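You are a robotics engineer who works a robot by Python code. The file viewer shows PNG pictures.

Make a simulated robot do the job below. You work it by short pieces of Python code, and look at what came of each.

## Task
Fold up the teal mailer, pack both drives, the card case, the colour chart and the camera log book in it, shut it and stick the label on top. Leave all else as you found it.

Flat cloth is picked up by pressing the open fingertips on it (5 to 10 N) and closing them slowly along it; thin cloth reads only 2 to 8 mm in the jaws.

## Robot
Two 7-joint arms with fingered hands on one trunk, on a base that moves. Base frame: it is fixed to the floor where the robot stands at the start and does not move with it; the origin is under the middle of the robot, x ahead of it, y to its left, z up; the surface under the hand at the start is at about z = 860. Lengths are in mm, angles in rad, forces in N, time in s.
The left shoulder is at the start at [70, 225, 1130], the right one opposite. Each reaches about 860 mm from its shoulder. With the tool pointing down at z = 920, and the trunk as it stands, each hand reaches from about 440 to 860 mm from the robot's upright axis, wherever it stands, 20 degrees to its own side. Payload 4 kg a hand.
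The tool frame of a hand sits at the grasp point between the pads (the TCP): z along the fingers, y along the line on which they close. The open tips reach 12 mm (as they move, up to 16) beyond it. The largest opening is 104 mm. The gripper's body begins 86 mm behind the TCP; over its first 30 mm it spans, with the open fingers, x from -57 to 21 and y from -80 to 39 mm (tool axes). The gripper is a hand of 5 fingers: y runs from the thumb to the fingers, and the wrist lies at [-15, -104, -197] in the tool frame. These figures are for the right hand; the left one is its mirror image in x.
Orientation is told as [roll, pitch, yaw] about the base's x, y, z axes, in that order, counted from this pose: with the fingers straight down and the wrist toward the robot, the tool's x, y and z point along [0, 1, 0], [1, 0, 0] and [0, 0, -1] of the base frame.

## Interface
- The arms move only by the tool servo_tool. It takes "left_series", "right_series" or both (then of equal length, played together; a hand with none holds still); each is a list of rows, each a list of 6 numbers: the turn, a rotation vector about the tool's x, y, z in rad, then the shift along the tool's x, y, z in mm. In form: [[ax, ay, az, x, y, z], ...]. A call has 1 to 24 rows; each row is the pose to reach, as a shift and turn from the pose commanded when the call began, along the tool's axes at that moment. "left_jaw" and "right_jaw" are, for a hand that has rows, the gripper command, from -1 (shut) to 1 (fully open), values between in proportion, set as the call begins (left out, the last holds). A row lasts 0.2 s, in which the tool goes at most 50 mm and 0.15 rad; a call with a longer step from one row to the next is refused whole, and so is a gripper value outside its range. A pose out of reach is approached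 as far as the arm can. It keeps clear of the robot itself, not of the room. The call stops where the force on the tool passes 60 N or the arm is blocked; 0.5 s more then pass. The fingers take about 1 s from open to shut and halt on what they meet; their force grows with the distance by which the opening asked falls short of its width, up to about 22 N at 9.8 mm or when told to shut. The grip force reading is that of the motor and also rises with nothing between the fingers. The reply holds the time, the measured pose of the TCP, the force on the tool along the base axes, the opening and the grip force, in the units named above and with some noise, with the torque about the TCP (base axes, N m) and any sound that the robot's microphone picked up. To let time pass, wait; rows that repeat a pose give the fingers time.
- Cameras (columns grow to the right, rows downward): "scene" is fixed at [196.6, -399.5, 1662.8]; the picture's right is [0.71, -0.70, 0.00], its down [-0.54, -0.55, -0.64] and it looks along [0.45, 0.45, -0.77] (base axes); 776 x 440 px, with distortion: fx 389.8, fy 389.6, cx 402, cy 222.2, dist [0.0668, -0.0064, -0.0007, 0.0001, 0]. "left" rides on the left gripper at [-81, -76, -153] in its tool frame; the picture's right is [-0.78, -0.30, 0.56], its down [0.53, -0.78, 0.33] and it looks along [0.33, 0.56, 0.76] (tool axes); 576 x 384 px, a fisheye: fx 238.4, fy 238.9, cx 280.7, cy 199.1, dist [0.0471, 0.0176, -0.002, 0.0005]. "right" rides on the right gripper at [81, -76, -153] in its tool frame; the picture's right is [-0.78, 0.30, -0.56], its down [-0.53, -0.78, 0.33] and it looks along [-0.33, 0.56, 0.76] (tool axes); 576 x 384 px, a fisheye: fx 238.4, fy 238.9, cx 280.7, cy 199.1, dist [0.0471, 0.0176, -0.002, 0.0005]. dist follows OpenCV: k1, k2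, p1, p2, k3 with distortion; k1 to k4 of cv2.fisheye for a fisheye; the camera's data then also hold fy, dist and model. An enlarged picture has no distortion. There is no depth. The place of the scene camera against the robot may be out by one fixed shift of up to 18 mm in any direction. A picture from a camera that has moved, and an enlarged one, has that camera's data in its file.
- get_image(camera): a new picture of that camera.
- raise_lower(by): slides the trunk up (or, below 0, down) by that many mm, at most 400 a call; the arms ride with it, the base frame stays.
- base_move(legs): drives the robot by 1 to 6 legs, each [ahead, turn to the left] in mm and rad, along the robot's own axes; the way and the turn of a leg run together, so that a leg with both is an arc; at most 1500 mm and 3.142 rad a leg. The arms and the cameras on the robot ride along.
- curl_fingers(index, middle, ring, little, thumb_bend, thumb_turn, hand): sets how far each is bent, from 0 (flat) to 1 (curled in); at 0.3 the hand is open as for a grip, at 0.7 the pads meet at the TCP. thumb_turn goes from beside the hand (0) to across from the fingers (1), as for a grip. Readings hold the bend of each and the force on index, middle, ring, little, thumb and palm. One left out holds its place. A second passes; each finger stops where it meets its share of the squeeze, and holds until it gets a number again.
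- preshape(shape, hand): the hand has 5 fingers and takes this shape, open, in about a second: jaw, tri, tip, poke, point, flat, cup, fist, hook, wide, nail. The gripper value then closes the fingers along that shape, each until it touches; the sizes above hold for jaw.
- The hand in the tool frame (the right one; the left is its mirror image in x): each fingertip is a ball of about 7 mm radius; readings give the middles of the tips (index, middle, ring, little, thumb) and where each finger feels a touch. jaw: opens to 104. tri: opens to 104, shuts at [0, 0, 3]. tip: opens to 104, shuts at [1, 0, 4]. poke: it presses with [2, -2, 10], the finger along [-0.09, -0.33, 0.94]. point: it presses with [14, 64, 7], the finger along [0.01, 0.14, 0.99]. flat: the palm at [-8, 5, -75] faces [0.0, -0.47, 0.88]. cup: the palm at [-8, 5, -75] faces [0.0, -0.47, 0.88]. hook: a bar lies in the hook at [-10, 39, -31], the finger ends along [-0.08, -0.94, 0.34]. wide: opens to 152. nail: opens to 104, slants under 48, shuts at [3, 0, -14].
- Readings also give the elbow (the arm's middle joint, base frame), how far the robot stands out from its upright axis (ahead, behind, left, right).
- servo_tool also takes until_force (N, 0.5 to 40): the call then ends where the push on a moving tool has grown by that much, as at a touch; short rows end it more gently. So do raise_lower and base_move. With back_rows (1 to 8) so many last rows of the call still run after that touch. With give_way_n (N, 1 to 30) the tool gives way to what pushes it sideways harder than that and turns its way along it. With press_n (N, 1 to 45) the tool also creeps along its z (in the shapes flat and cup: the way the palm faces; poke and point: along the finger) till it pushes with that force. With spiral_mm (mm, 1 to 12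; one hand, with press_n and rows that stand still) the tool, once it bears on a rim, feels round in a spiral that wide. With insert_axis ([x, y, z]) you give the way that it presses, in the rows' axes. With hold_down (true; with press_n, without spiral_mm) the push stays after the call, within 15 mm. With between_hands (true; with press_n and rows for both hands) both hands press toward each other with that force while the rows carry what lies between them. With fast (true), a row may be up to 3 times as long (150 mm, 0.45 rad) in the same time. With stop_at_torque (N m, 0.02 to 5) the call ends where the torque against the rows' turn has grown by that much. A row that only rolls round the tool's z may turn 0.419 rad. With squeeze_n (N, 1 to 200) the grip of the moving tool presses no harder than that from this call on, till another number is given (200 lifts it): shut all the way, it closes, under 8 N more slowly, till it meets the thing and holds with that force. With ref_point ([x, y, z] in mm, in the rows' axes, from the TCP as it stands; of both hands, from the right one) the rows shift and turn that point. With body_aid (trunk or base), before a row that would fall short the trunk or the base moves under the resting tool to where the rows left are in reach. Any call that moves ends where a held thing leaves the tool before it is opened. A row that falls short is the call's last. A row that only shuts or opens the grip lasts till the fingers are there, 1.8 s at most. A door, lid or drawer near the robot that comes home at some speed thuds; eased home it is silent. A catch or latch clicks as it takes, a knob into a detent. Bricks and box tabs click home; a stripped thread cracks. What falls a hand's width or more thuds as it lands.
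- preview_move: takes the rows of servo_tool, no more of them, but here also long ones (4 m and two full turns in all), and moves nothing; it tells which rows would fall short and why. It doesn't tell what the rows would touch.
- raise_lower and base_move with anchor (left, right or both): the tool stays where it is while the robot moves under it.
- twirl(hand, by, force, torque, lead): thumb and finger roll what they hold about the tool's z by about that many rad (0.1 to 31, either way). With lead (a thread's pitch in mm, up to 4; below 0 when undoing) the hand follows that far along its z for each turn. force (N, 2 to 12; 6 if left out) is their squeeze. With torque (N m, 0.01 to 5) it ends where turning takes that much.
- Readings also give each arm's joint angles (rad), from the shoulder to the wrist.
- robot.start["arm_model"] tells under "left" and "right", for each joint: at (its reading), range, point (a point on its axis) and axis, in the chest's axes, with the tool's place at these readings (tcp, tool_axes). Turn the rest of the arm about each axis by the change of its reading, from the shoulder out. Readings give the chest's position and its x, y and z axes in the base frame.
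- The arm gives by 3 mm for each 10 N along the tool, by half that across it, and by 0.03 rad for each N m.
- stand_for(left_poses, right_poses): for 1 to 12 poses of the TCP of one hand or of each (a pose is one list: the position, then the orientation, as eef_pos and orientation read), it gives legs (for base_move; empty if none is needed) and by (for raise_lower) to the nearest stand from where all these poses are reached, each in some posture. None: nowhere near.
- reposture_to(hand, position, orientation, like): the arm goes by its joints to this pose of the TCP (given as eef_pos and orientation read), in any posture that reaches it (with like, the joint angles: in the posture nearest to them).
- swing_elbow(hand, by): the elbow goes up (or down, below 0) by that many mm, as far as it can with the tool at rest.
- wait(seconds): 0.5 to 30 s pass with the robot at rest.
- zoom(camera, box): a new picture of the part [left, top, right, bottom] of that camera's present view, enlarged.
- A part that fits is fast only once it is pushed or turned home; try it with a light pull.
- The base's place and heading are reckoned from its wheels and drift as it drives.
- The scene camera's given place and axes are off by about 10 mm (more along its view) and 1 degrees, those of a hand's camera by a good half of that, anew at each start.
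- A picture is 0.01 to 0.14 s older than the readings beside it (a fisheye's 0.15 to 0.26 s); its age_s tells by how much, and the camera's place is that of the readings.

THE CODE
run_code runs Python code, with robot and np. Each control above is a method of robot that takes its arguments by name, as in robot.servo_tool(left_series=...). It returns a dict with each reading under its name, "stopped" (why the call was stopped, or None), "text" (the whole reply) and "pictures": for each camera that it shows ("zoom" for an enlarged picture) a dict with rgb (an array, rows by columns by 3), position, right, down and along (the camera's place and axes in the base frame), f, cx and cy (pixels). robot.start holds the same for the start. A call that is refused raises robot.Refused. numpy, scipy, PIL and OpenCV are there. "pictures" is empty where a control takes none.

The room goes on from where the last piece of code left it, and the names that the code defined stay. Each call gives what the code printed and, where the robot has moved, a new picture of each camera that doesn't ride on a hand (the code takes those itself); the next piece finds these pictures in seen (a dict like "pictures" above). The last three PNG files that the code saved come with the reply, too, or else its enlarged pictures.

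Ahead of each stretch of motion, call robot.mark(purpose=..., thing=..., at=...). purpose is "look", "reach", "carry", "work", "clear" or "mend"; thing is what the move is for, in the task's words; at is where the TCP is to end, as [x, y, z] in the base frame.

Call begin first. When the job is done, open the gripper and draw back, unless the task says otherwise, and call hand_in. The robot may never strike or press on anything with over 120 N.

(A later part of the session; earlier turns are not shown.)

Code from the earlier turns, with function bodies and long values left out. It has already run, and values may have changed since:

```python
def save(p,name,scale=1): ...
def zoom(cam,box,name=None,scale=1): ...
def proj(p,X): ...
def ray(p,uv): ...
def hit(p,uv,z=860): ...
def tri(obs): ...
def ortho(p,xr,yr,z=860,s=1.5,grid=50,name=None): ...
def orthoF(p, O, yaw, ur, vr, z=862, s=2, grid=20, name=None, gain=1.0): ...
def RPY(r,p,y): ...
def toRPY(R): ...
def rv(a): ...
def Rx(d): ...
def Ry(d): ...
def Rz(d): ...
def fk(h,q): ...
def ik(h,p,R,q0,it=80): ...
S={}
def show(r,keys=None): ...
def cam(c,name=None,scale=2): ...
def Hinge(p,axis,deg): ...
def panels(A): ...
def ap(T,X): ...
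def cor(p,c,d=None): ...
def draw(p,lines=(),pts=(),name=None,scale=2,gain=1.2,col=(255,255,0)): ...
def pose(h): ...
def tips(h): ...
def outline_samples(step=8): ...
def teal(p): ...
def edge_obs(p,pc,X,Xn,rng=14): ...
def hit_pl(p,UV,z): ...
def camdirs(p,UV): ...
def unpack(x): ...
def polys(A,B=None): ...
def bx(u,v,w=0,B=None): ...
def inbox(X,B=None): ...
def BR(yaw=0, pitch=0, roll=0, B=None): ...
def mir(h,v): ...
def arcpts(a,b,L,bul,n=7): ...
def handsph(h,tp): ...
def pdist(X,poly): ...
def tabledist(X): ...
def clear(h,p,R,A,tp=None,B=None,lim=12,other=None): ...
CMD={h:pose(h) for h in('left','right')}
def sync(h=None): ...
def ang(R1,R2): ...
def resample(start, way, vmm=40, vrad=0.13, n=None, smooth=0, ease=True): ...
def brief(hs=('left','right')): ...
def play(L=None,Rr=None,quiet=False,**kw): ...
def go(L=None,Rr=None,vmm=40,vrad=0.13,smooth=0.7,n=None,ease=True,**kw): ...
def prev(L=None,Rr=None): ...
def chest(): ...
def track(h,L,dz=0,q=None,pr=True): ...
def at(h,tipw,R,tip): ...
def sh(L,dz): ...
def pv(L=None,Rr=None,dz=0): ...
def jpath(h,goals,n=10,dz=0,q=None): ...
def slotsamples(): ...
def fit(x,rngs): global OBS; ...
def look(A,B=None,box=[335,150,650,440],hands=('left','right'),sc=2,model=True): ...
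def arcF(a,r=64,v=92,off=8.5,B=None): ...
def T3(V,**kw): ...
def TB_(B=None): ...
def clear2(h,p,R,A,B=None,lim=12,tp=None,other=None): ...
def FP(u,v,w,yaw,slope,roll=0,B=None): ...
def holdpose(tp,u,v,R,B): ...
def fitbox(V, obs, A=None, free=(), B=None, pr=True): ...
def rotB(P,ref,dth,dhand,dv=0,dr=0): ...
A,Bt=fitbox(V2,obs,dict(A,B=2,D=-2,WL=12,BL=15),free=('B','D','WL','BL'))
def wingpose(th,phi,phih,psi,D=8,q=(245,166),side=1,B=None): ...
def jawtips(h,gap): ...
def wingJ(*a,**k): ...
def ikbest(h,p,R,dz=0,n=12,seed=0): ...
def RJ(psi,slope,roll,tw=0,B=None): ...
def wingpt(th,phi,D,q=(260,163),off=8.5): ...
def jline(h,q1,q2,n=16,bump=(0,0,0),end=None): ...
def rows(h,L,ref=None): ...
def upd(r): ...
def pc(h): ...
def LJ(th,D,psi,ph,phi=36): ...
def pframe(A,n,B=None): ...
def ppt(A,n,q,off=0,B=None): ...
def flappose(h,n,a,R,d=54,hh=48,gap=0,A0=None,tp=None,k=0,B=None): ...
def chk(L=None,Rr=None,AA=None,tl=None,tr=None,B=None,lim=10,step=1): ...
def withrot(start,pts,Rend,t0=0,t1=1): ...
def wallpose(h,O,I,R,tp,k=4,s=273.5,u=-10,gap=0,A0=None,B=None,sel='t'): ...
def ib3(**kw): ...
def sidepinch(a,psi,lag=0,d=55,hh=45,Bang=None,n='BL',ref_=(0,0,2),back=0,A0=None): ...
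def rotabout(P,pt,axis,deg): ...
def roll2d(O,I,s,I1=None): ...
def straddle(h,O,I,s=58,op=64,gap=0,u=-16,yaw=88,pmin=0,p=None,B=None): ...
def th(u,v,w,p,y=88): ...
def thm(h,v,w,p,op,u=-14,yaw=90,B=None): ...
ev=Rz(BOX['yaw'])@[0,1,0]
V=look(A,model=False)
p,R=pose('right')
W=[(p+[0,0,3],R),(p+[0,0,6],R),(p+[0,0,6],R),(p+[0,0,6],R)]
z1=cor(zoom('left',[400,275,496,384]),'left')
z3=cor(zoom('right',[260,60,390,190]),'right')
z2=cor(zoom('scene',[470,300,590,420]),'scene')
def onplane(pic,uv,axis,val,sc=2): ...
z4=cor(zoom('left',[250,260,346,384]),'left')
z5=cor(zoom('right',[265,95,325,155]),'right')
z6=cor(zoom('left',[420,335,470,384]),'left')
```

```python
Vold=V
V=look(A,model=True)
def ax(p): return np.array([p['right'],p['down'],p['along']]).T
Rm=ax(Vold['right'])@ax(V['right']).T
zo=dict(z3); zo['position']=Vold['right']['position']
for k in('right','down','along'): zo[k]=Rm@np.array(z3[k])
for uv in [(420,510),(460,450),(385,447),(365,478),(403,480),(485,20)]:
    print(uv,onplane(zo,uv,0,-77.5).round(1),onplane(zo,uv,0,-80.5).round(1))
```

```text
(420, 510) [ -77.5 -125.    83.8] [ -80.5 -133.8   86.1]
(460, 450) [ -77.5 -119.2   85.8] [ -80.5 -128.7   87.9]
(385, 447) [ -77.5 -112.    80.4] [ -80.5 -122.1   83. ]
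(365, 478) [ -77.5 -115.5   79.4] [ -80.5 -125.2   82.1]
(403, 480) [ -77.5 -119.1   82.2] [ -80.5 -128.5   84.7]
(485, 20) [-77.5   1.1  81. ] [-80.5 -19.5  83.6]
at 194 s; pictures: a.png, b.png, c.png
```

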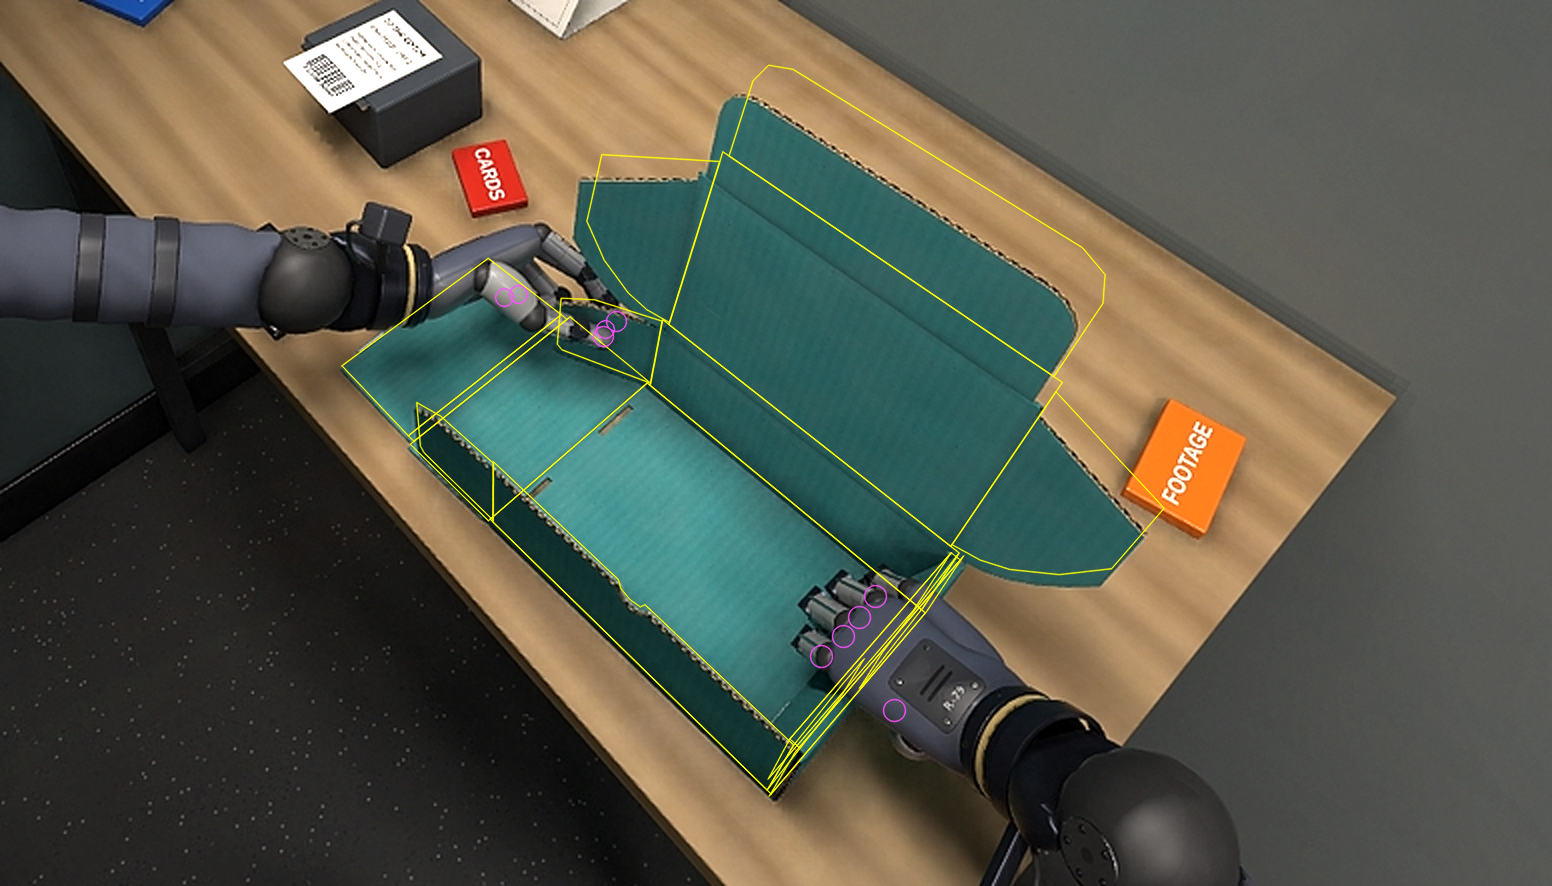

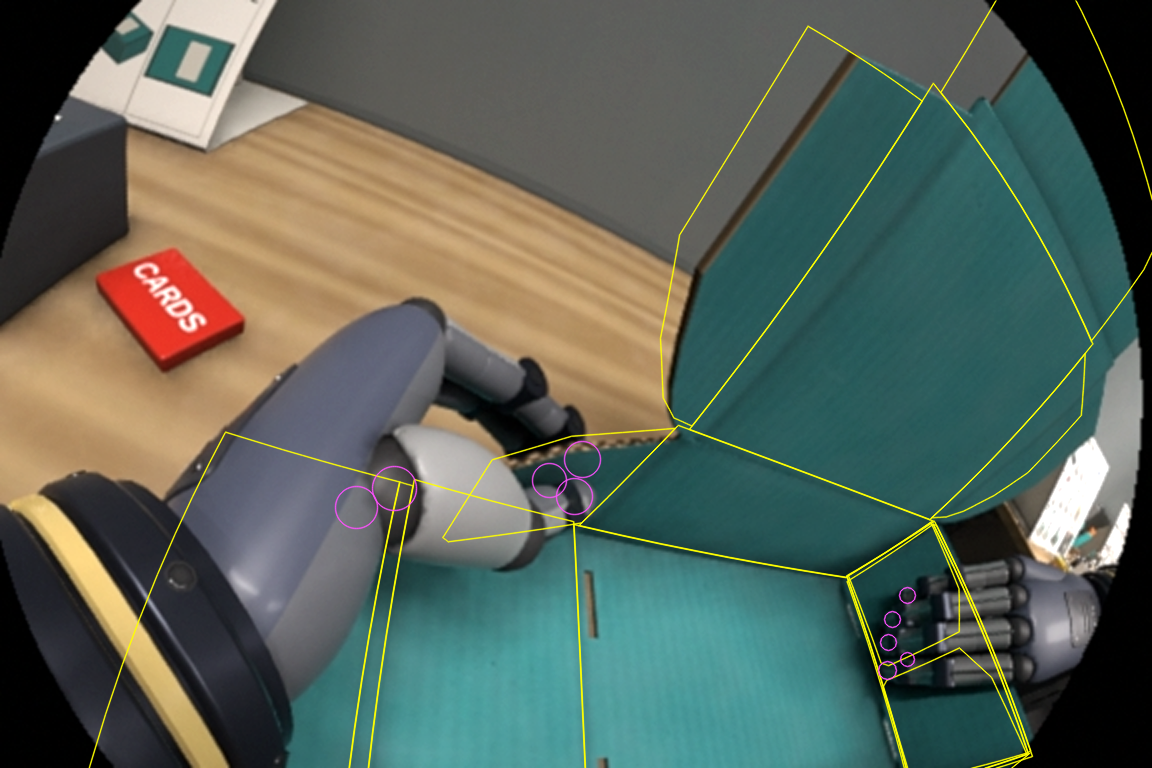

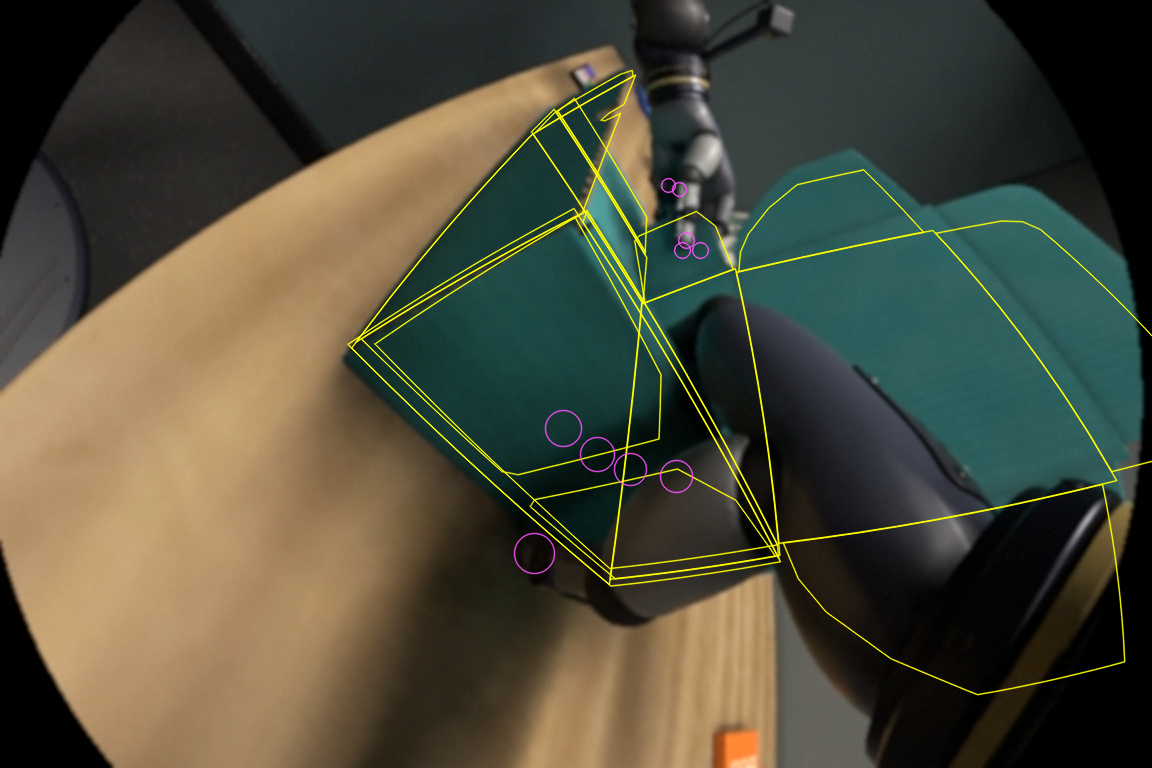

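```python
z7=cor(zoom('left',[130,270,244,384]),'left'); draw(z7,[],[],'a.png',2,gain=1.8)
z8=cor(zoom('scene',[340,245,420,325]),'scene'); draw(z8,[],[],'b.png',2,gain=1.6)
z9=cor(zoom('scene',[515,305,575,365]),'scene'); draw(z9,[],[],'c.png',2,gain=2.2)
```

```text
at 194 s; pictures: a.png, b.png, c.png
```

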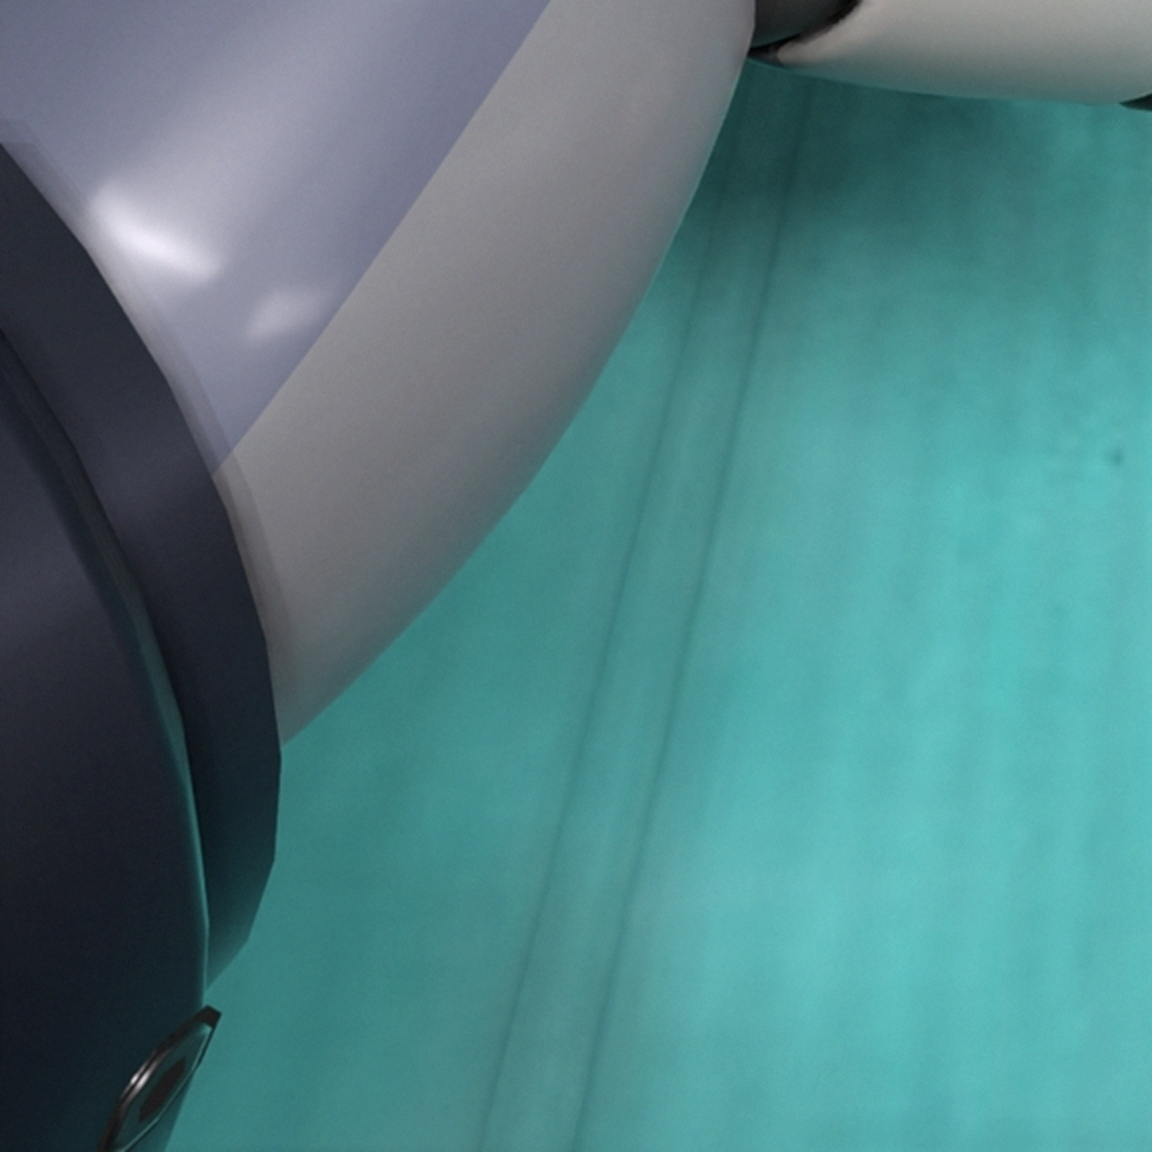

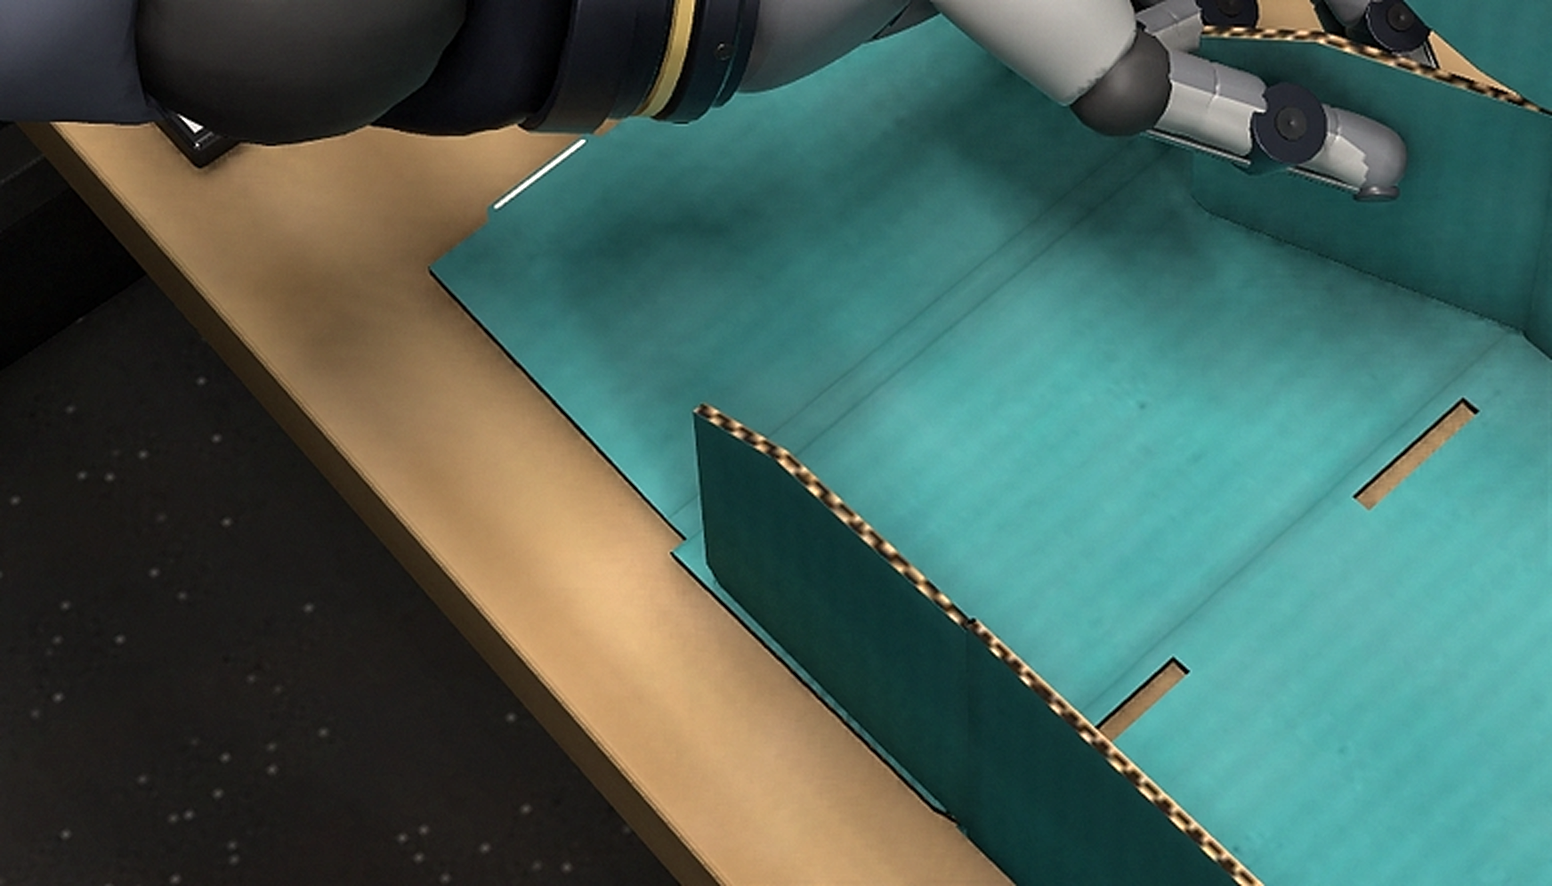

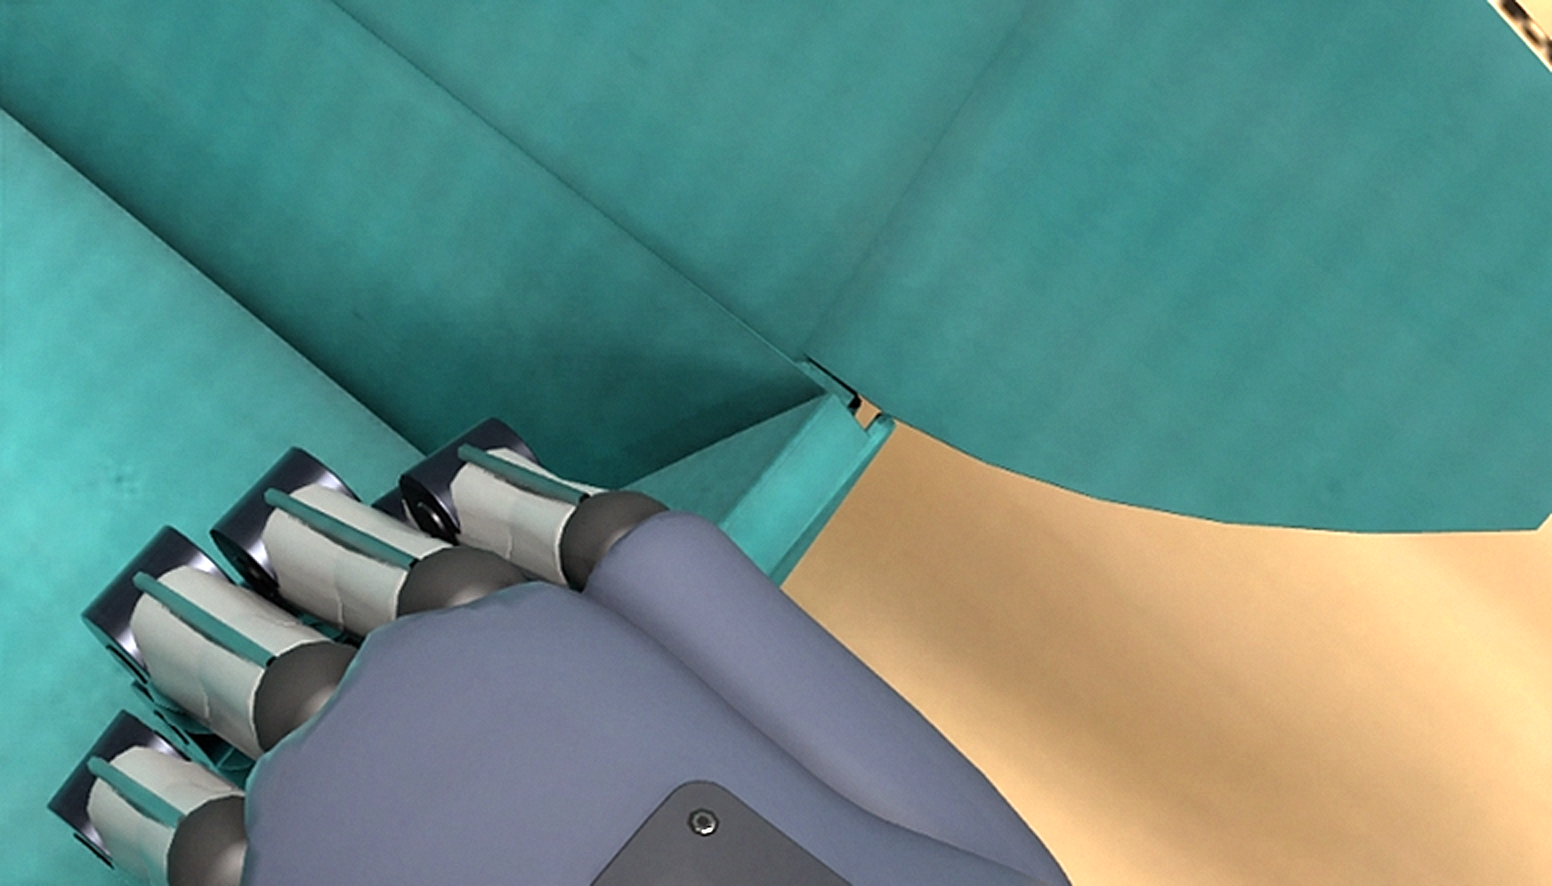

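```python
for uv in [(688,330),(753,330),(593,700),(672,700),(492,1100),(582,1100)]:
    print(uv,onplane(z7,uv,2,1.35).round(1))
print()
for uv in [(430,268),(488,221),(488,210),(495,207),(585,141),(684,538),(671,552),(900,335),(900,368),(1200,625),(1400,445),(1465,398),(1479,411),(1353,496),(1369,511),(1172,657),(1190,672),(600,447)]:
    print(uv,onplane(z8,uv,2,1.35).round(1))
print()
for uv in [(697,410),(779,457),(968,622),(973,619),(1240,880)]:
    print(uv,onplane(z8,uv,0,-81).round(1))
```

```text
(688, 330) [ 12.8 212.9   1.3]
(753, 330) [ 13.6 206.3   1.3]
(593, 700) [-18.6 212.6   1.3]
(672, 700) [-18.3 205.7   1.3]
(492, 1100) [-44.  212.2   1.3]
(582, 1100) [-44.2 205.4   1.3]

(430, 268) [-79.2 292.4   1.4]
(488, 221) [-62.7 293.2   1.4]
(488, 210) [-60.9 295.4   1.4]
(495, 207) [-59.3 295.    1.4]
(585, 141) [-34.2 295.    1.4]
(684, 538) [-82.6 205.6   1.4]
(671, 552) [-86.6 205.    1.4]
(900, 335) [-18.  211.2   1.4]
(900, 368) [-23.5 205.2   1.4]
(1200, 625) [-20.6 119.6   1.4]
(1400, 445) [ 38.8 120.5   1.4]
(1465, 398) [ 56.8 119.    1.4]
(1479, 411) [ 56.6 114.8   1.4]
(1353, 496) [ 23.  118.9   1.4]
(1369, 511) [ 22.9 114.2   1.4]
(1172, 657) [-29.7 118.4   1.4]
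(1190, 672) [-29.5 113.6   1.4]
(600, 447) [-81.3 233.7   1.4]

(697, 410) [-81.  198.9  56.5]
(779, 457) [-81.  174.3  68.7]
(968, 622) [-81.  122.3  74.2]
(973, 619) [-81.  120.9  77. ]
(1240, 880) [-81.   53.1  74.1]
at 194 s; pictures: none, as the robot has not moved
```

```python
p,R=pose('right')
R0=BR(90,-11)
for dg in (19,-19): print(dg,ang(rotabout((p,R0),p,ev if not callable(ev) else ev(),dg)[1],R))
print(ev)
```

```text
19 0.6516721272266804
-19 0.014225339127287294
[0.02 1.   0.  ]
at 194 s; pictures: none, as the robot has not moved
```

```python
def wallR(p,roll,yaw=90,B=None):
    vax=bx(0,1,0,B)-bx(0,0,0,B)
    return rotabout((np.zeros(3),BR(yaw,p,0,B)),np.zeros(3),vax,-roll)[1]
R1=wallR(-4,28)
P1=(bx(14,-121.5,33),R1); P2=(bx(14,-121.5,14),R1)
W=resample(CMD['right'],[P1],vmm=8,vrad=0.06)
pv(Rr=W+[P2])
robot.mark(purpose='mend',thing='mailer: right inner wall, tabs into the slots',at=bx(14,-121.5,24).round().tolist())
play(Rr=W+[P1],right_jaw=-1,squeeze_n=9)
W=resample(P1,[P2],vmm=2.5,ease=False)
r=play(Rr=W,until_force=14)
print(S['right_wrist_torque'],[inbox(t).round(1) for t in tips('right')])
z5=cor(zoom('right',[250,70,370,190]),'right'); draw(z5,[],[],'b.png',2,gain=2.0)
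z6=cor(zoom('left',[400,275,496,384]),'left'); draw(z6,[],[],'c.png',2,gain=2.4)
```

```text
every row is in reach
  >> left_touch: [[-8.2, 4.3, 4.0], [8.8, 2.3, 1.8], -, -, [0.9, 0.1, 1.8]] | right_touch: [[6.1, -0.6, 2.4], -, [-27.8, 1.2, 0.4], [-43.7, 2.2, -11.6], [0.9, -10.7, 2.8]] | right joints allow a turn about the tool's z of: [2.618, -3.84]
R p [ 564.9 -367.3  892.9] box [  13.4 -122.5   31.2] err [-0.6 -1.  -1.8] 0.008 F [-0.4, -3.0, -1.5] gap 10.7 ff [1.8, 0.1, 1.4, 2.1, 7.6, 0.0]
  >> left_touch: [[-9.7, 3.8, 4.2], [9.1, 3.3, 1.5], -, -, [0.4, -0.2, 1.9]] | right_touch: [[4.4, -1.7, 2.2], -, [-27.7, 0.7, 0.5], [-42.2, 2.3, -12.2], [-0.6, -10.0, 2.1]] | right joints allow a turn about the tool's z of: [2.793, -3.84]
R p [ 566.3 -366.9  880.2] box [  14.8 -122.1   18.5] err [ 0.8 -0.6  4.5] 0.007 F [-0.7, -5.4, 9.6] gap 9.8 ff [2.2, 0.1, 1.2, 1.0, 9.4, 1.8]
[-0.17, 0.02, 0.02] [array([  10.9, -116.8,   14.2]), array([  25.2, -115.2,   22. ]), array([  39.5, -115.9,   31.6]), array([  46.3, -115.5,   49.4]), array([  17.2, -137.2,   16.3])]
at 197 s; pictures: scene, b.png, c.png
```

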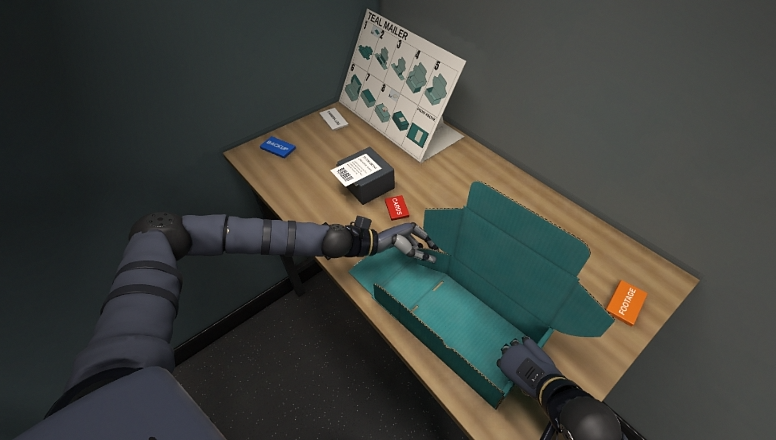

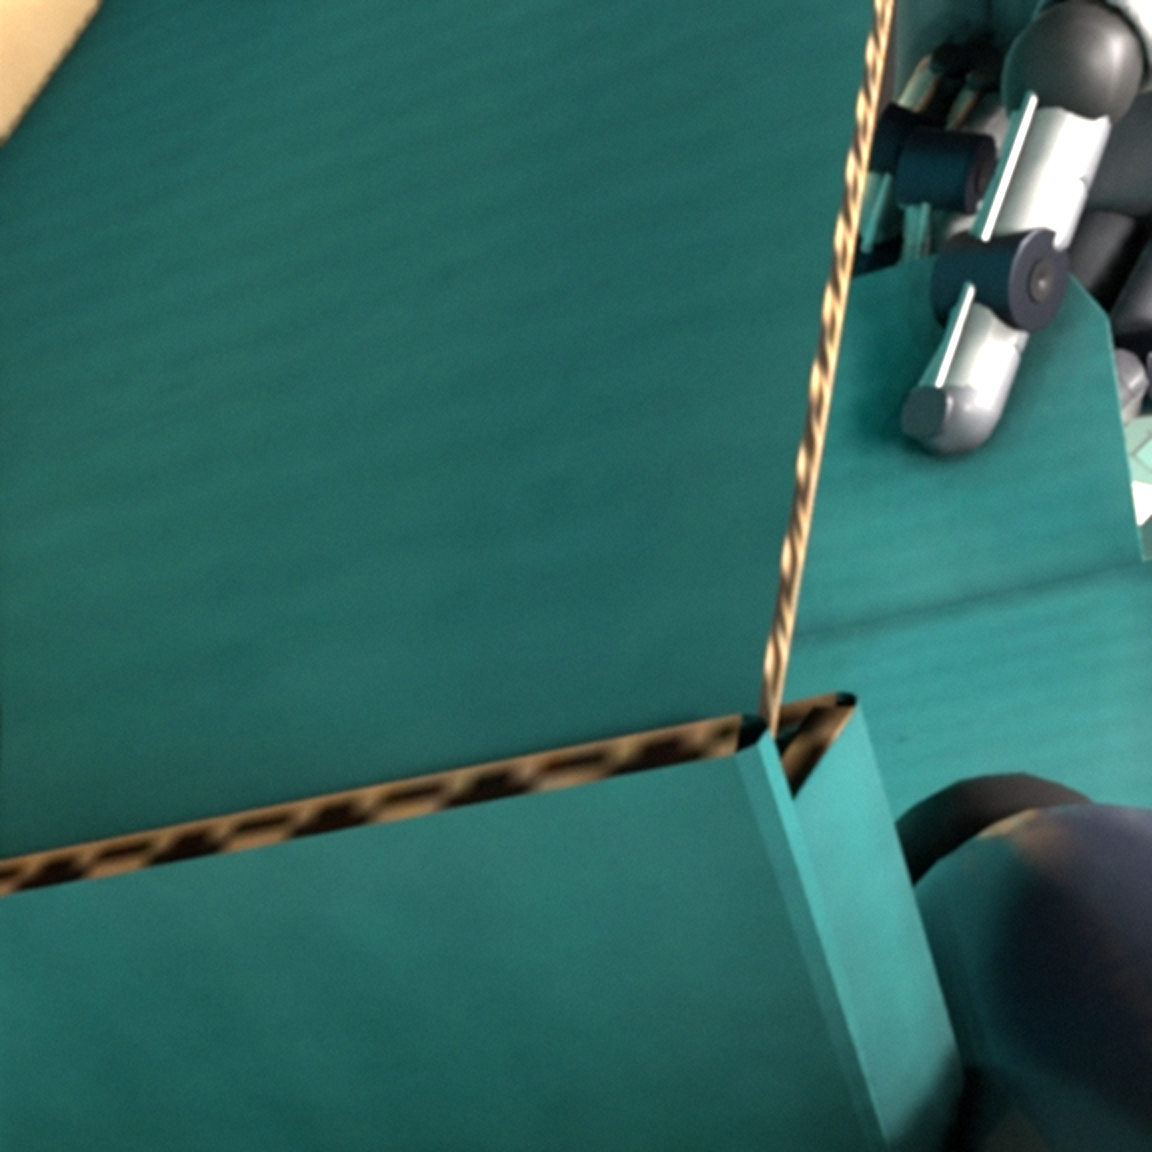

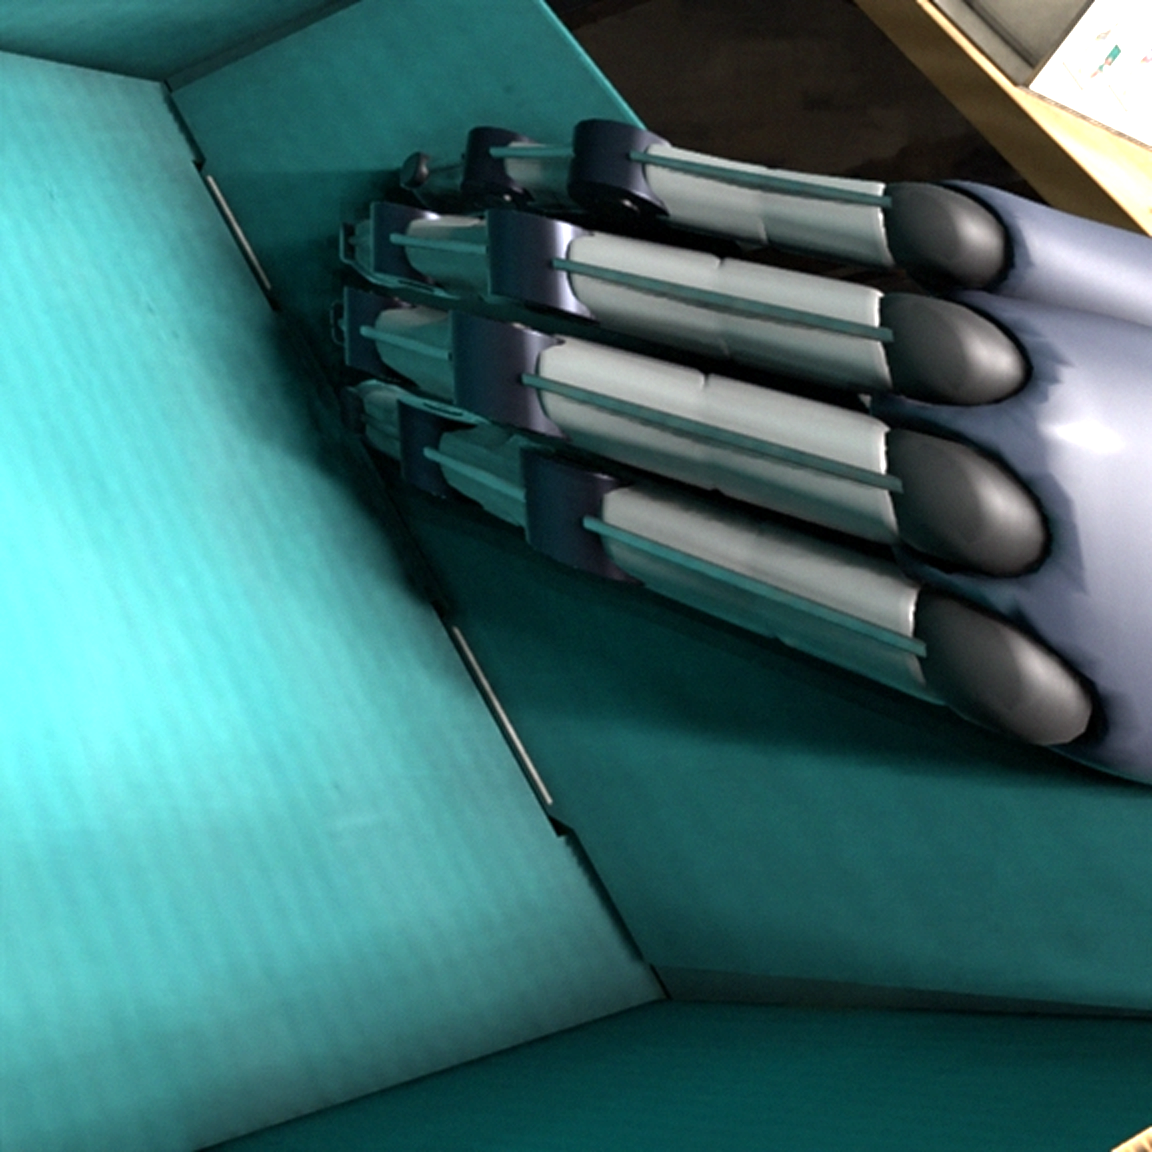

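```python
c=CMD['right']
W=resample(c,[(c[0]+[0,0,-14],c[1])],vmm=2.5,ease=False)
r=play(Rr=W+[W[-1]]*2)
print(S['right_wrist_torque'],[inbox(t).round(1) for t in tips('right')])
z5b=cor(zoom('right',[250,70,370,190]),'right'); draw(z5b,[],[],'b.png',2,gain=2.0)
z6=cor(zoom('left',[400,275,496,384]),'left'); draw(z6,[],[],'c.png',2,gain=2.4)
```

```text
>> left_mean force: [1.09, 2.56, 0.73] | left_touch: [[-9.0, 4.3, 3.8], [9.1, 3.5, 3.1], -, -, [1.7, 0.0, 2.3]] | right_mean force: [1.11, -4.8, 25.81] | right_touch: [[8.5, 3.4, 8.2], -, [-28.3, 0.1, -0.4], [-44.4, 0.7, -11.5], [-1.1, -10.4, 3.2]] | right joints allow a turn about the tool's z of: [2.793, -3.84] | heard: click, click
R p [ 564.8 -366.3  876.8] box [  13.3 -121.5   15.1] err [-0.7  0.  15.1] 0.006 F [1.5, -4.7, 26.7] gap 9.2 ff [7.5, 0.1, 0.5, 0.6, 10.1, 14.5]
[-0.3, 0.79, -0.14] [array([   9.7, -117.2,   10.9]), array([  23.8, -114.7,   18.5]), array([  36.7, -116. ,   28.2]), array([  45.2, -116.3,   45.4]), array([  16.8, -137.4,   13.3])]
at 199 s; pictures: scene, b.png, c.png
```

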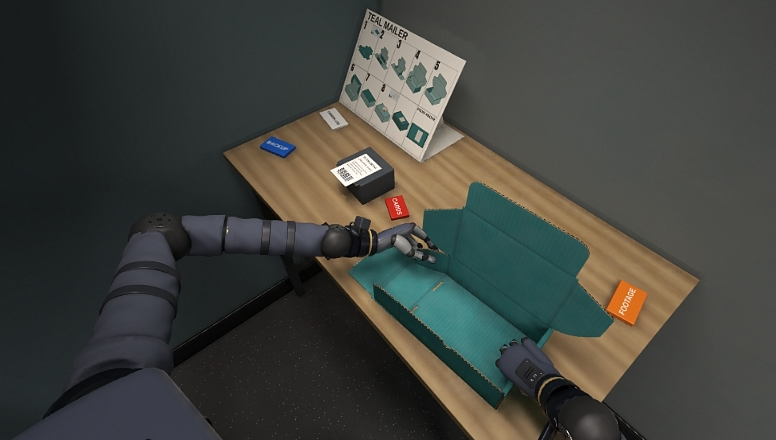

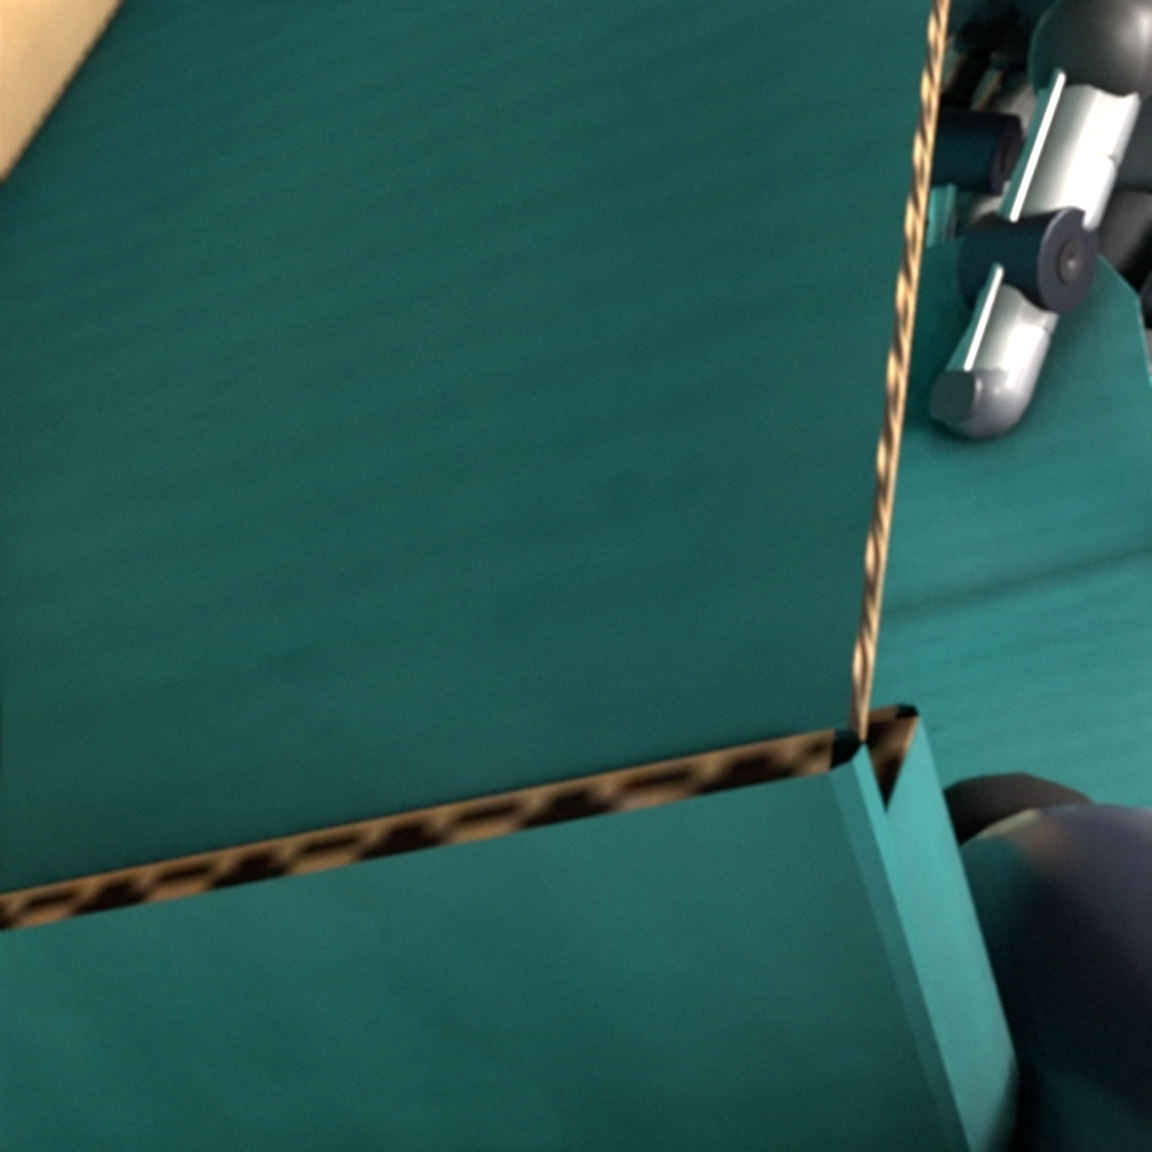

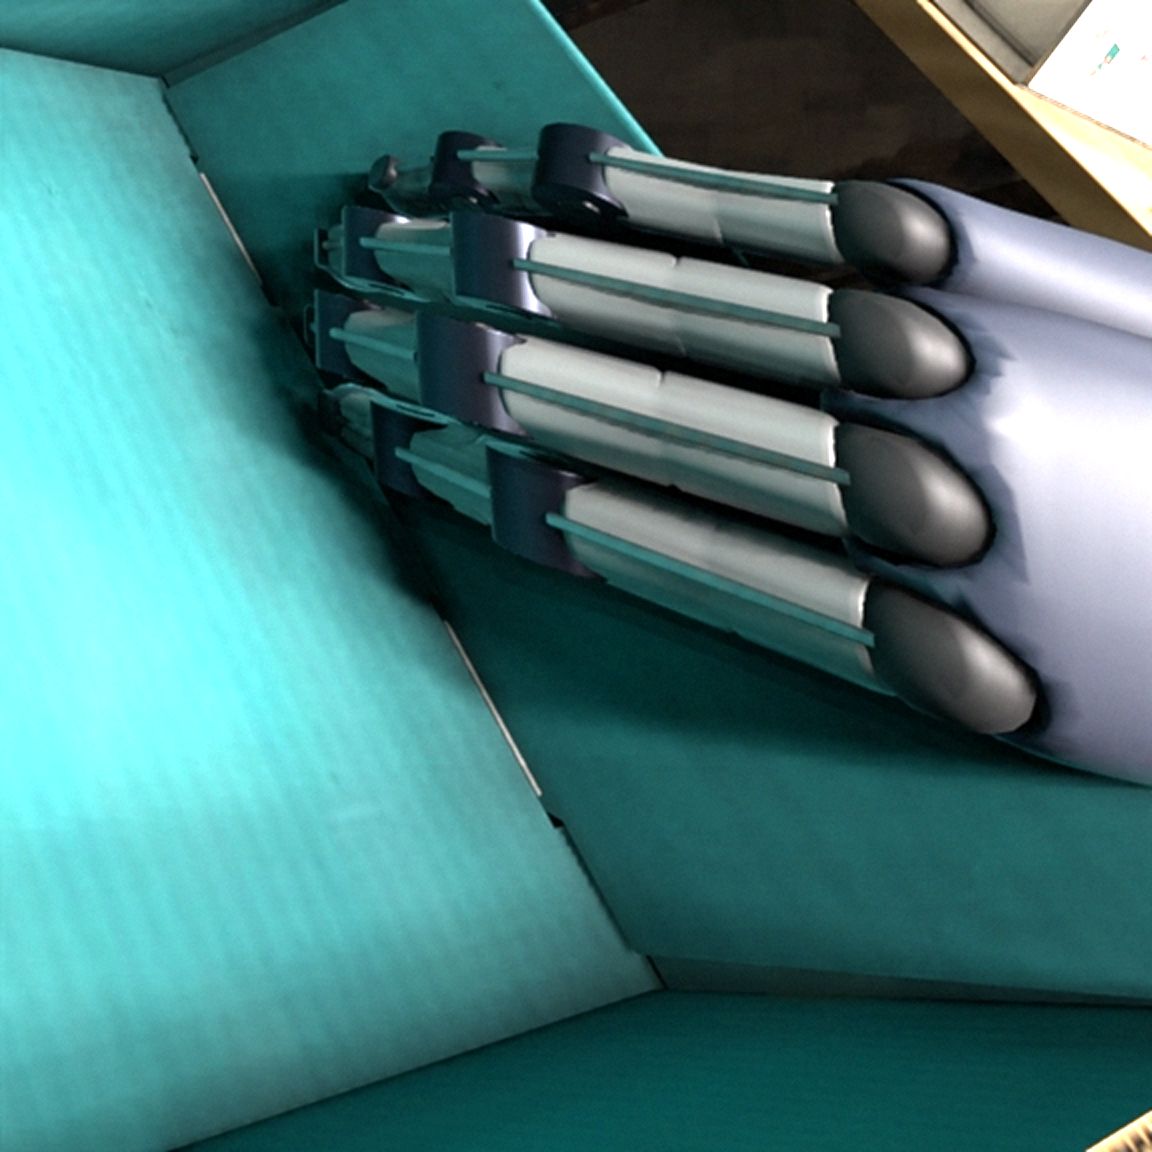

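```python
c=CMD['right']; vax=bx(0,1,0)-bx(0,0,0)
robot.mark(purpose='work',thing='mailer: right inner wall, seat the tabs',at=bx(20,-121.5,21).round().tolist())
piv=bx(-37,-122,85)+(c[0]-pose('right')[0])
c2=rotabout(c,piv,vax,-6)
W=resample(c,[c2],vmm=4,vrad=0.04,ease=False)
r=play(Rr=W+[W[-1]]*2)
print(S['right_wrist_torque'],[inbox(t).round(1) for t in tips('right')])
z5b=cor(zoom('right',[250,70,370,190]),'right'); draw(z5b,[],[],'b.png',2,gain=2.0)
z6=cor(zoom('left',[400,275,496,384]),'left'); draw(z6,[],[],'c.png',2,gain=2.4)
```

```text
>> left_mean force: [0.66, 2.61, 1.06] | left_touch: [[-8.5, 3.6, 4.3], [9.3, 3.2, 2.2], -, -, [1.4, 0.2, 1.7]] | right_mean force: [-0.67, -2.61, 22.78] | right_touch: [[5.0, -2.1, 1.8], -, [-28.5, -0.6, -0.5], [-43.0, 0.6, -12.2], [2.3, -11.4, 2.7]] | right joints allow a turn about the tool's z of: [2.443, -4.014]
R p [ 568.9 -366.   877.4] box [  17.4 -121.1   15.7] err [-3.7  0.5 10.1] 0.036 F [0.2, -2.4, 23.1] gap 9.1 ff [1.5, 0.0, 0.8, 0.9, 9.7, 23.0]
[-0.45, 1.69, -0.18] [array([  14.2, -116.8,   11.2]), array([  27.6, -114.3,   19.9]), array([  39.8, -115.6,   30.5]), array([  47. , -115.8,   48.3]), array([  17.4, -136.8,   11.2])]
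at 200 s; pictures: scene, b.png, c.png
```

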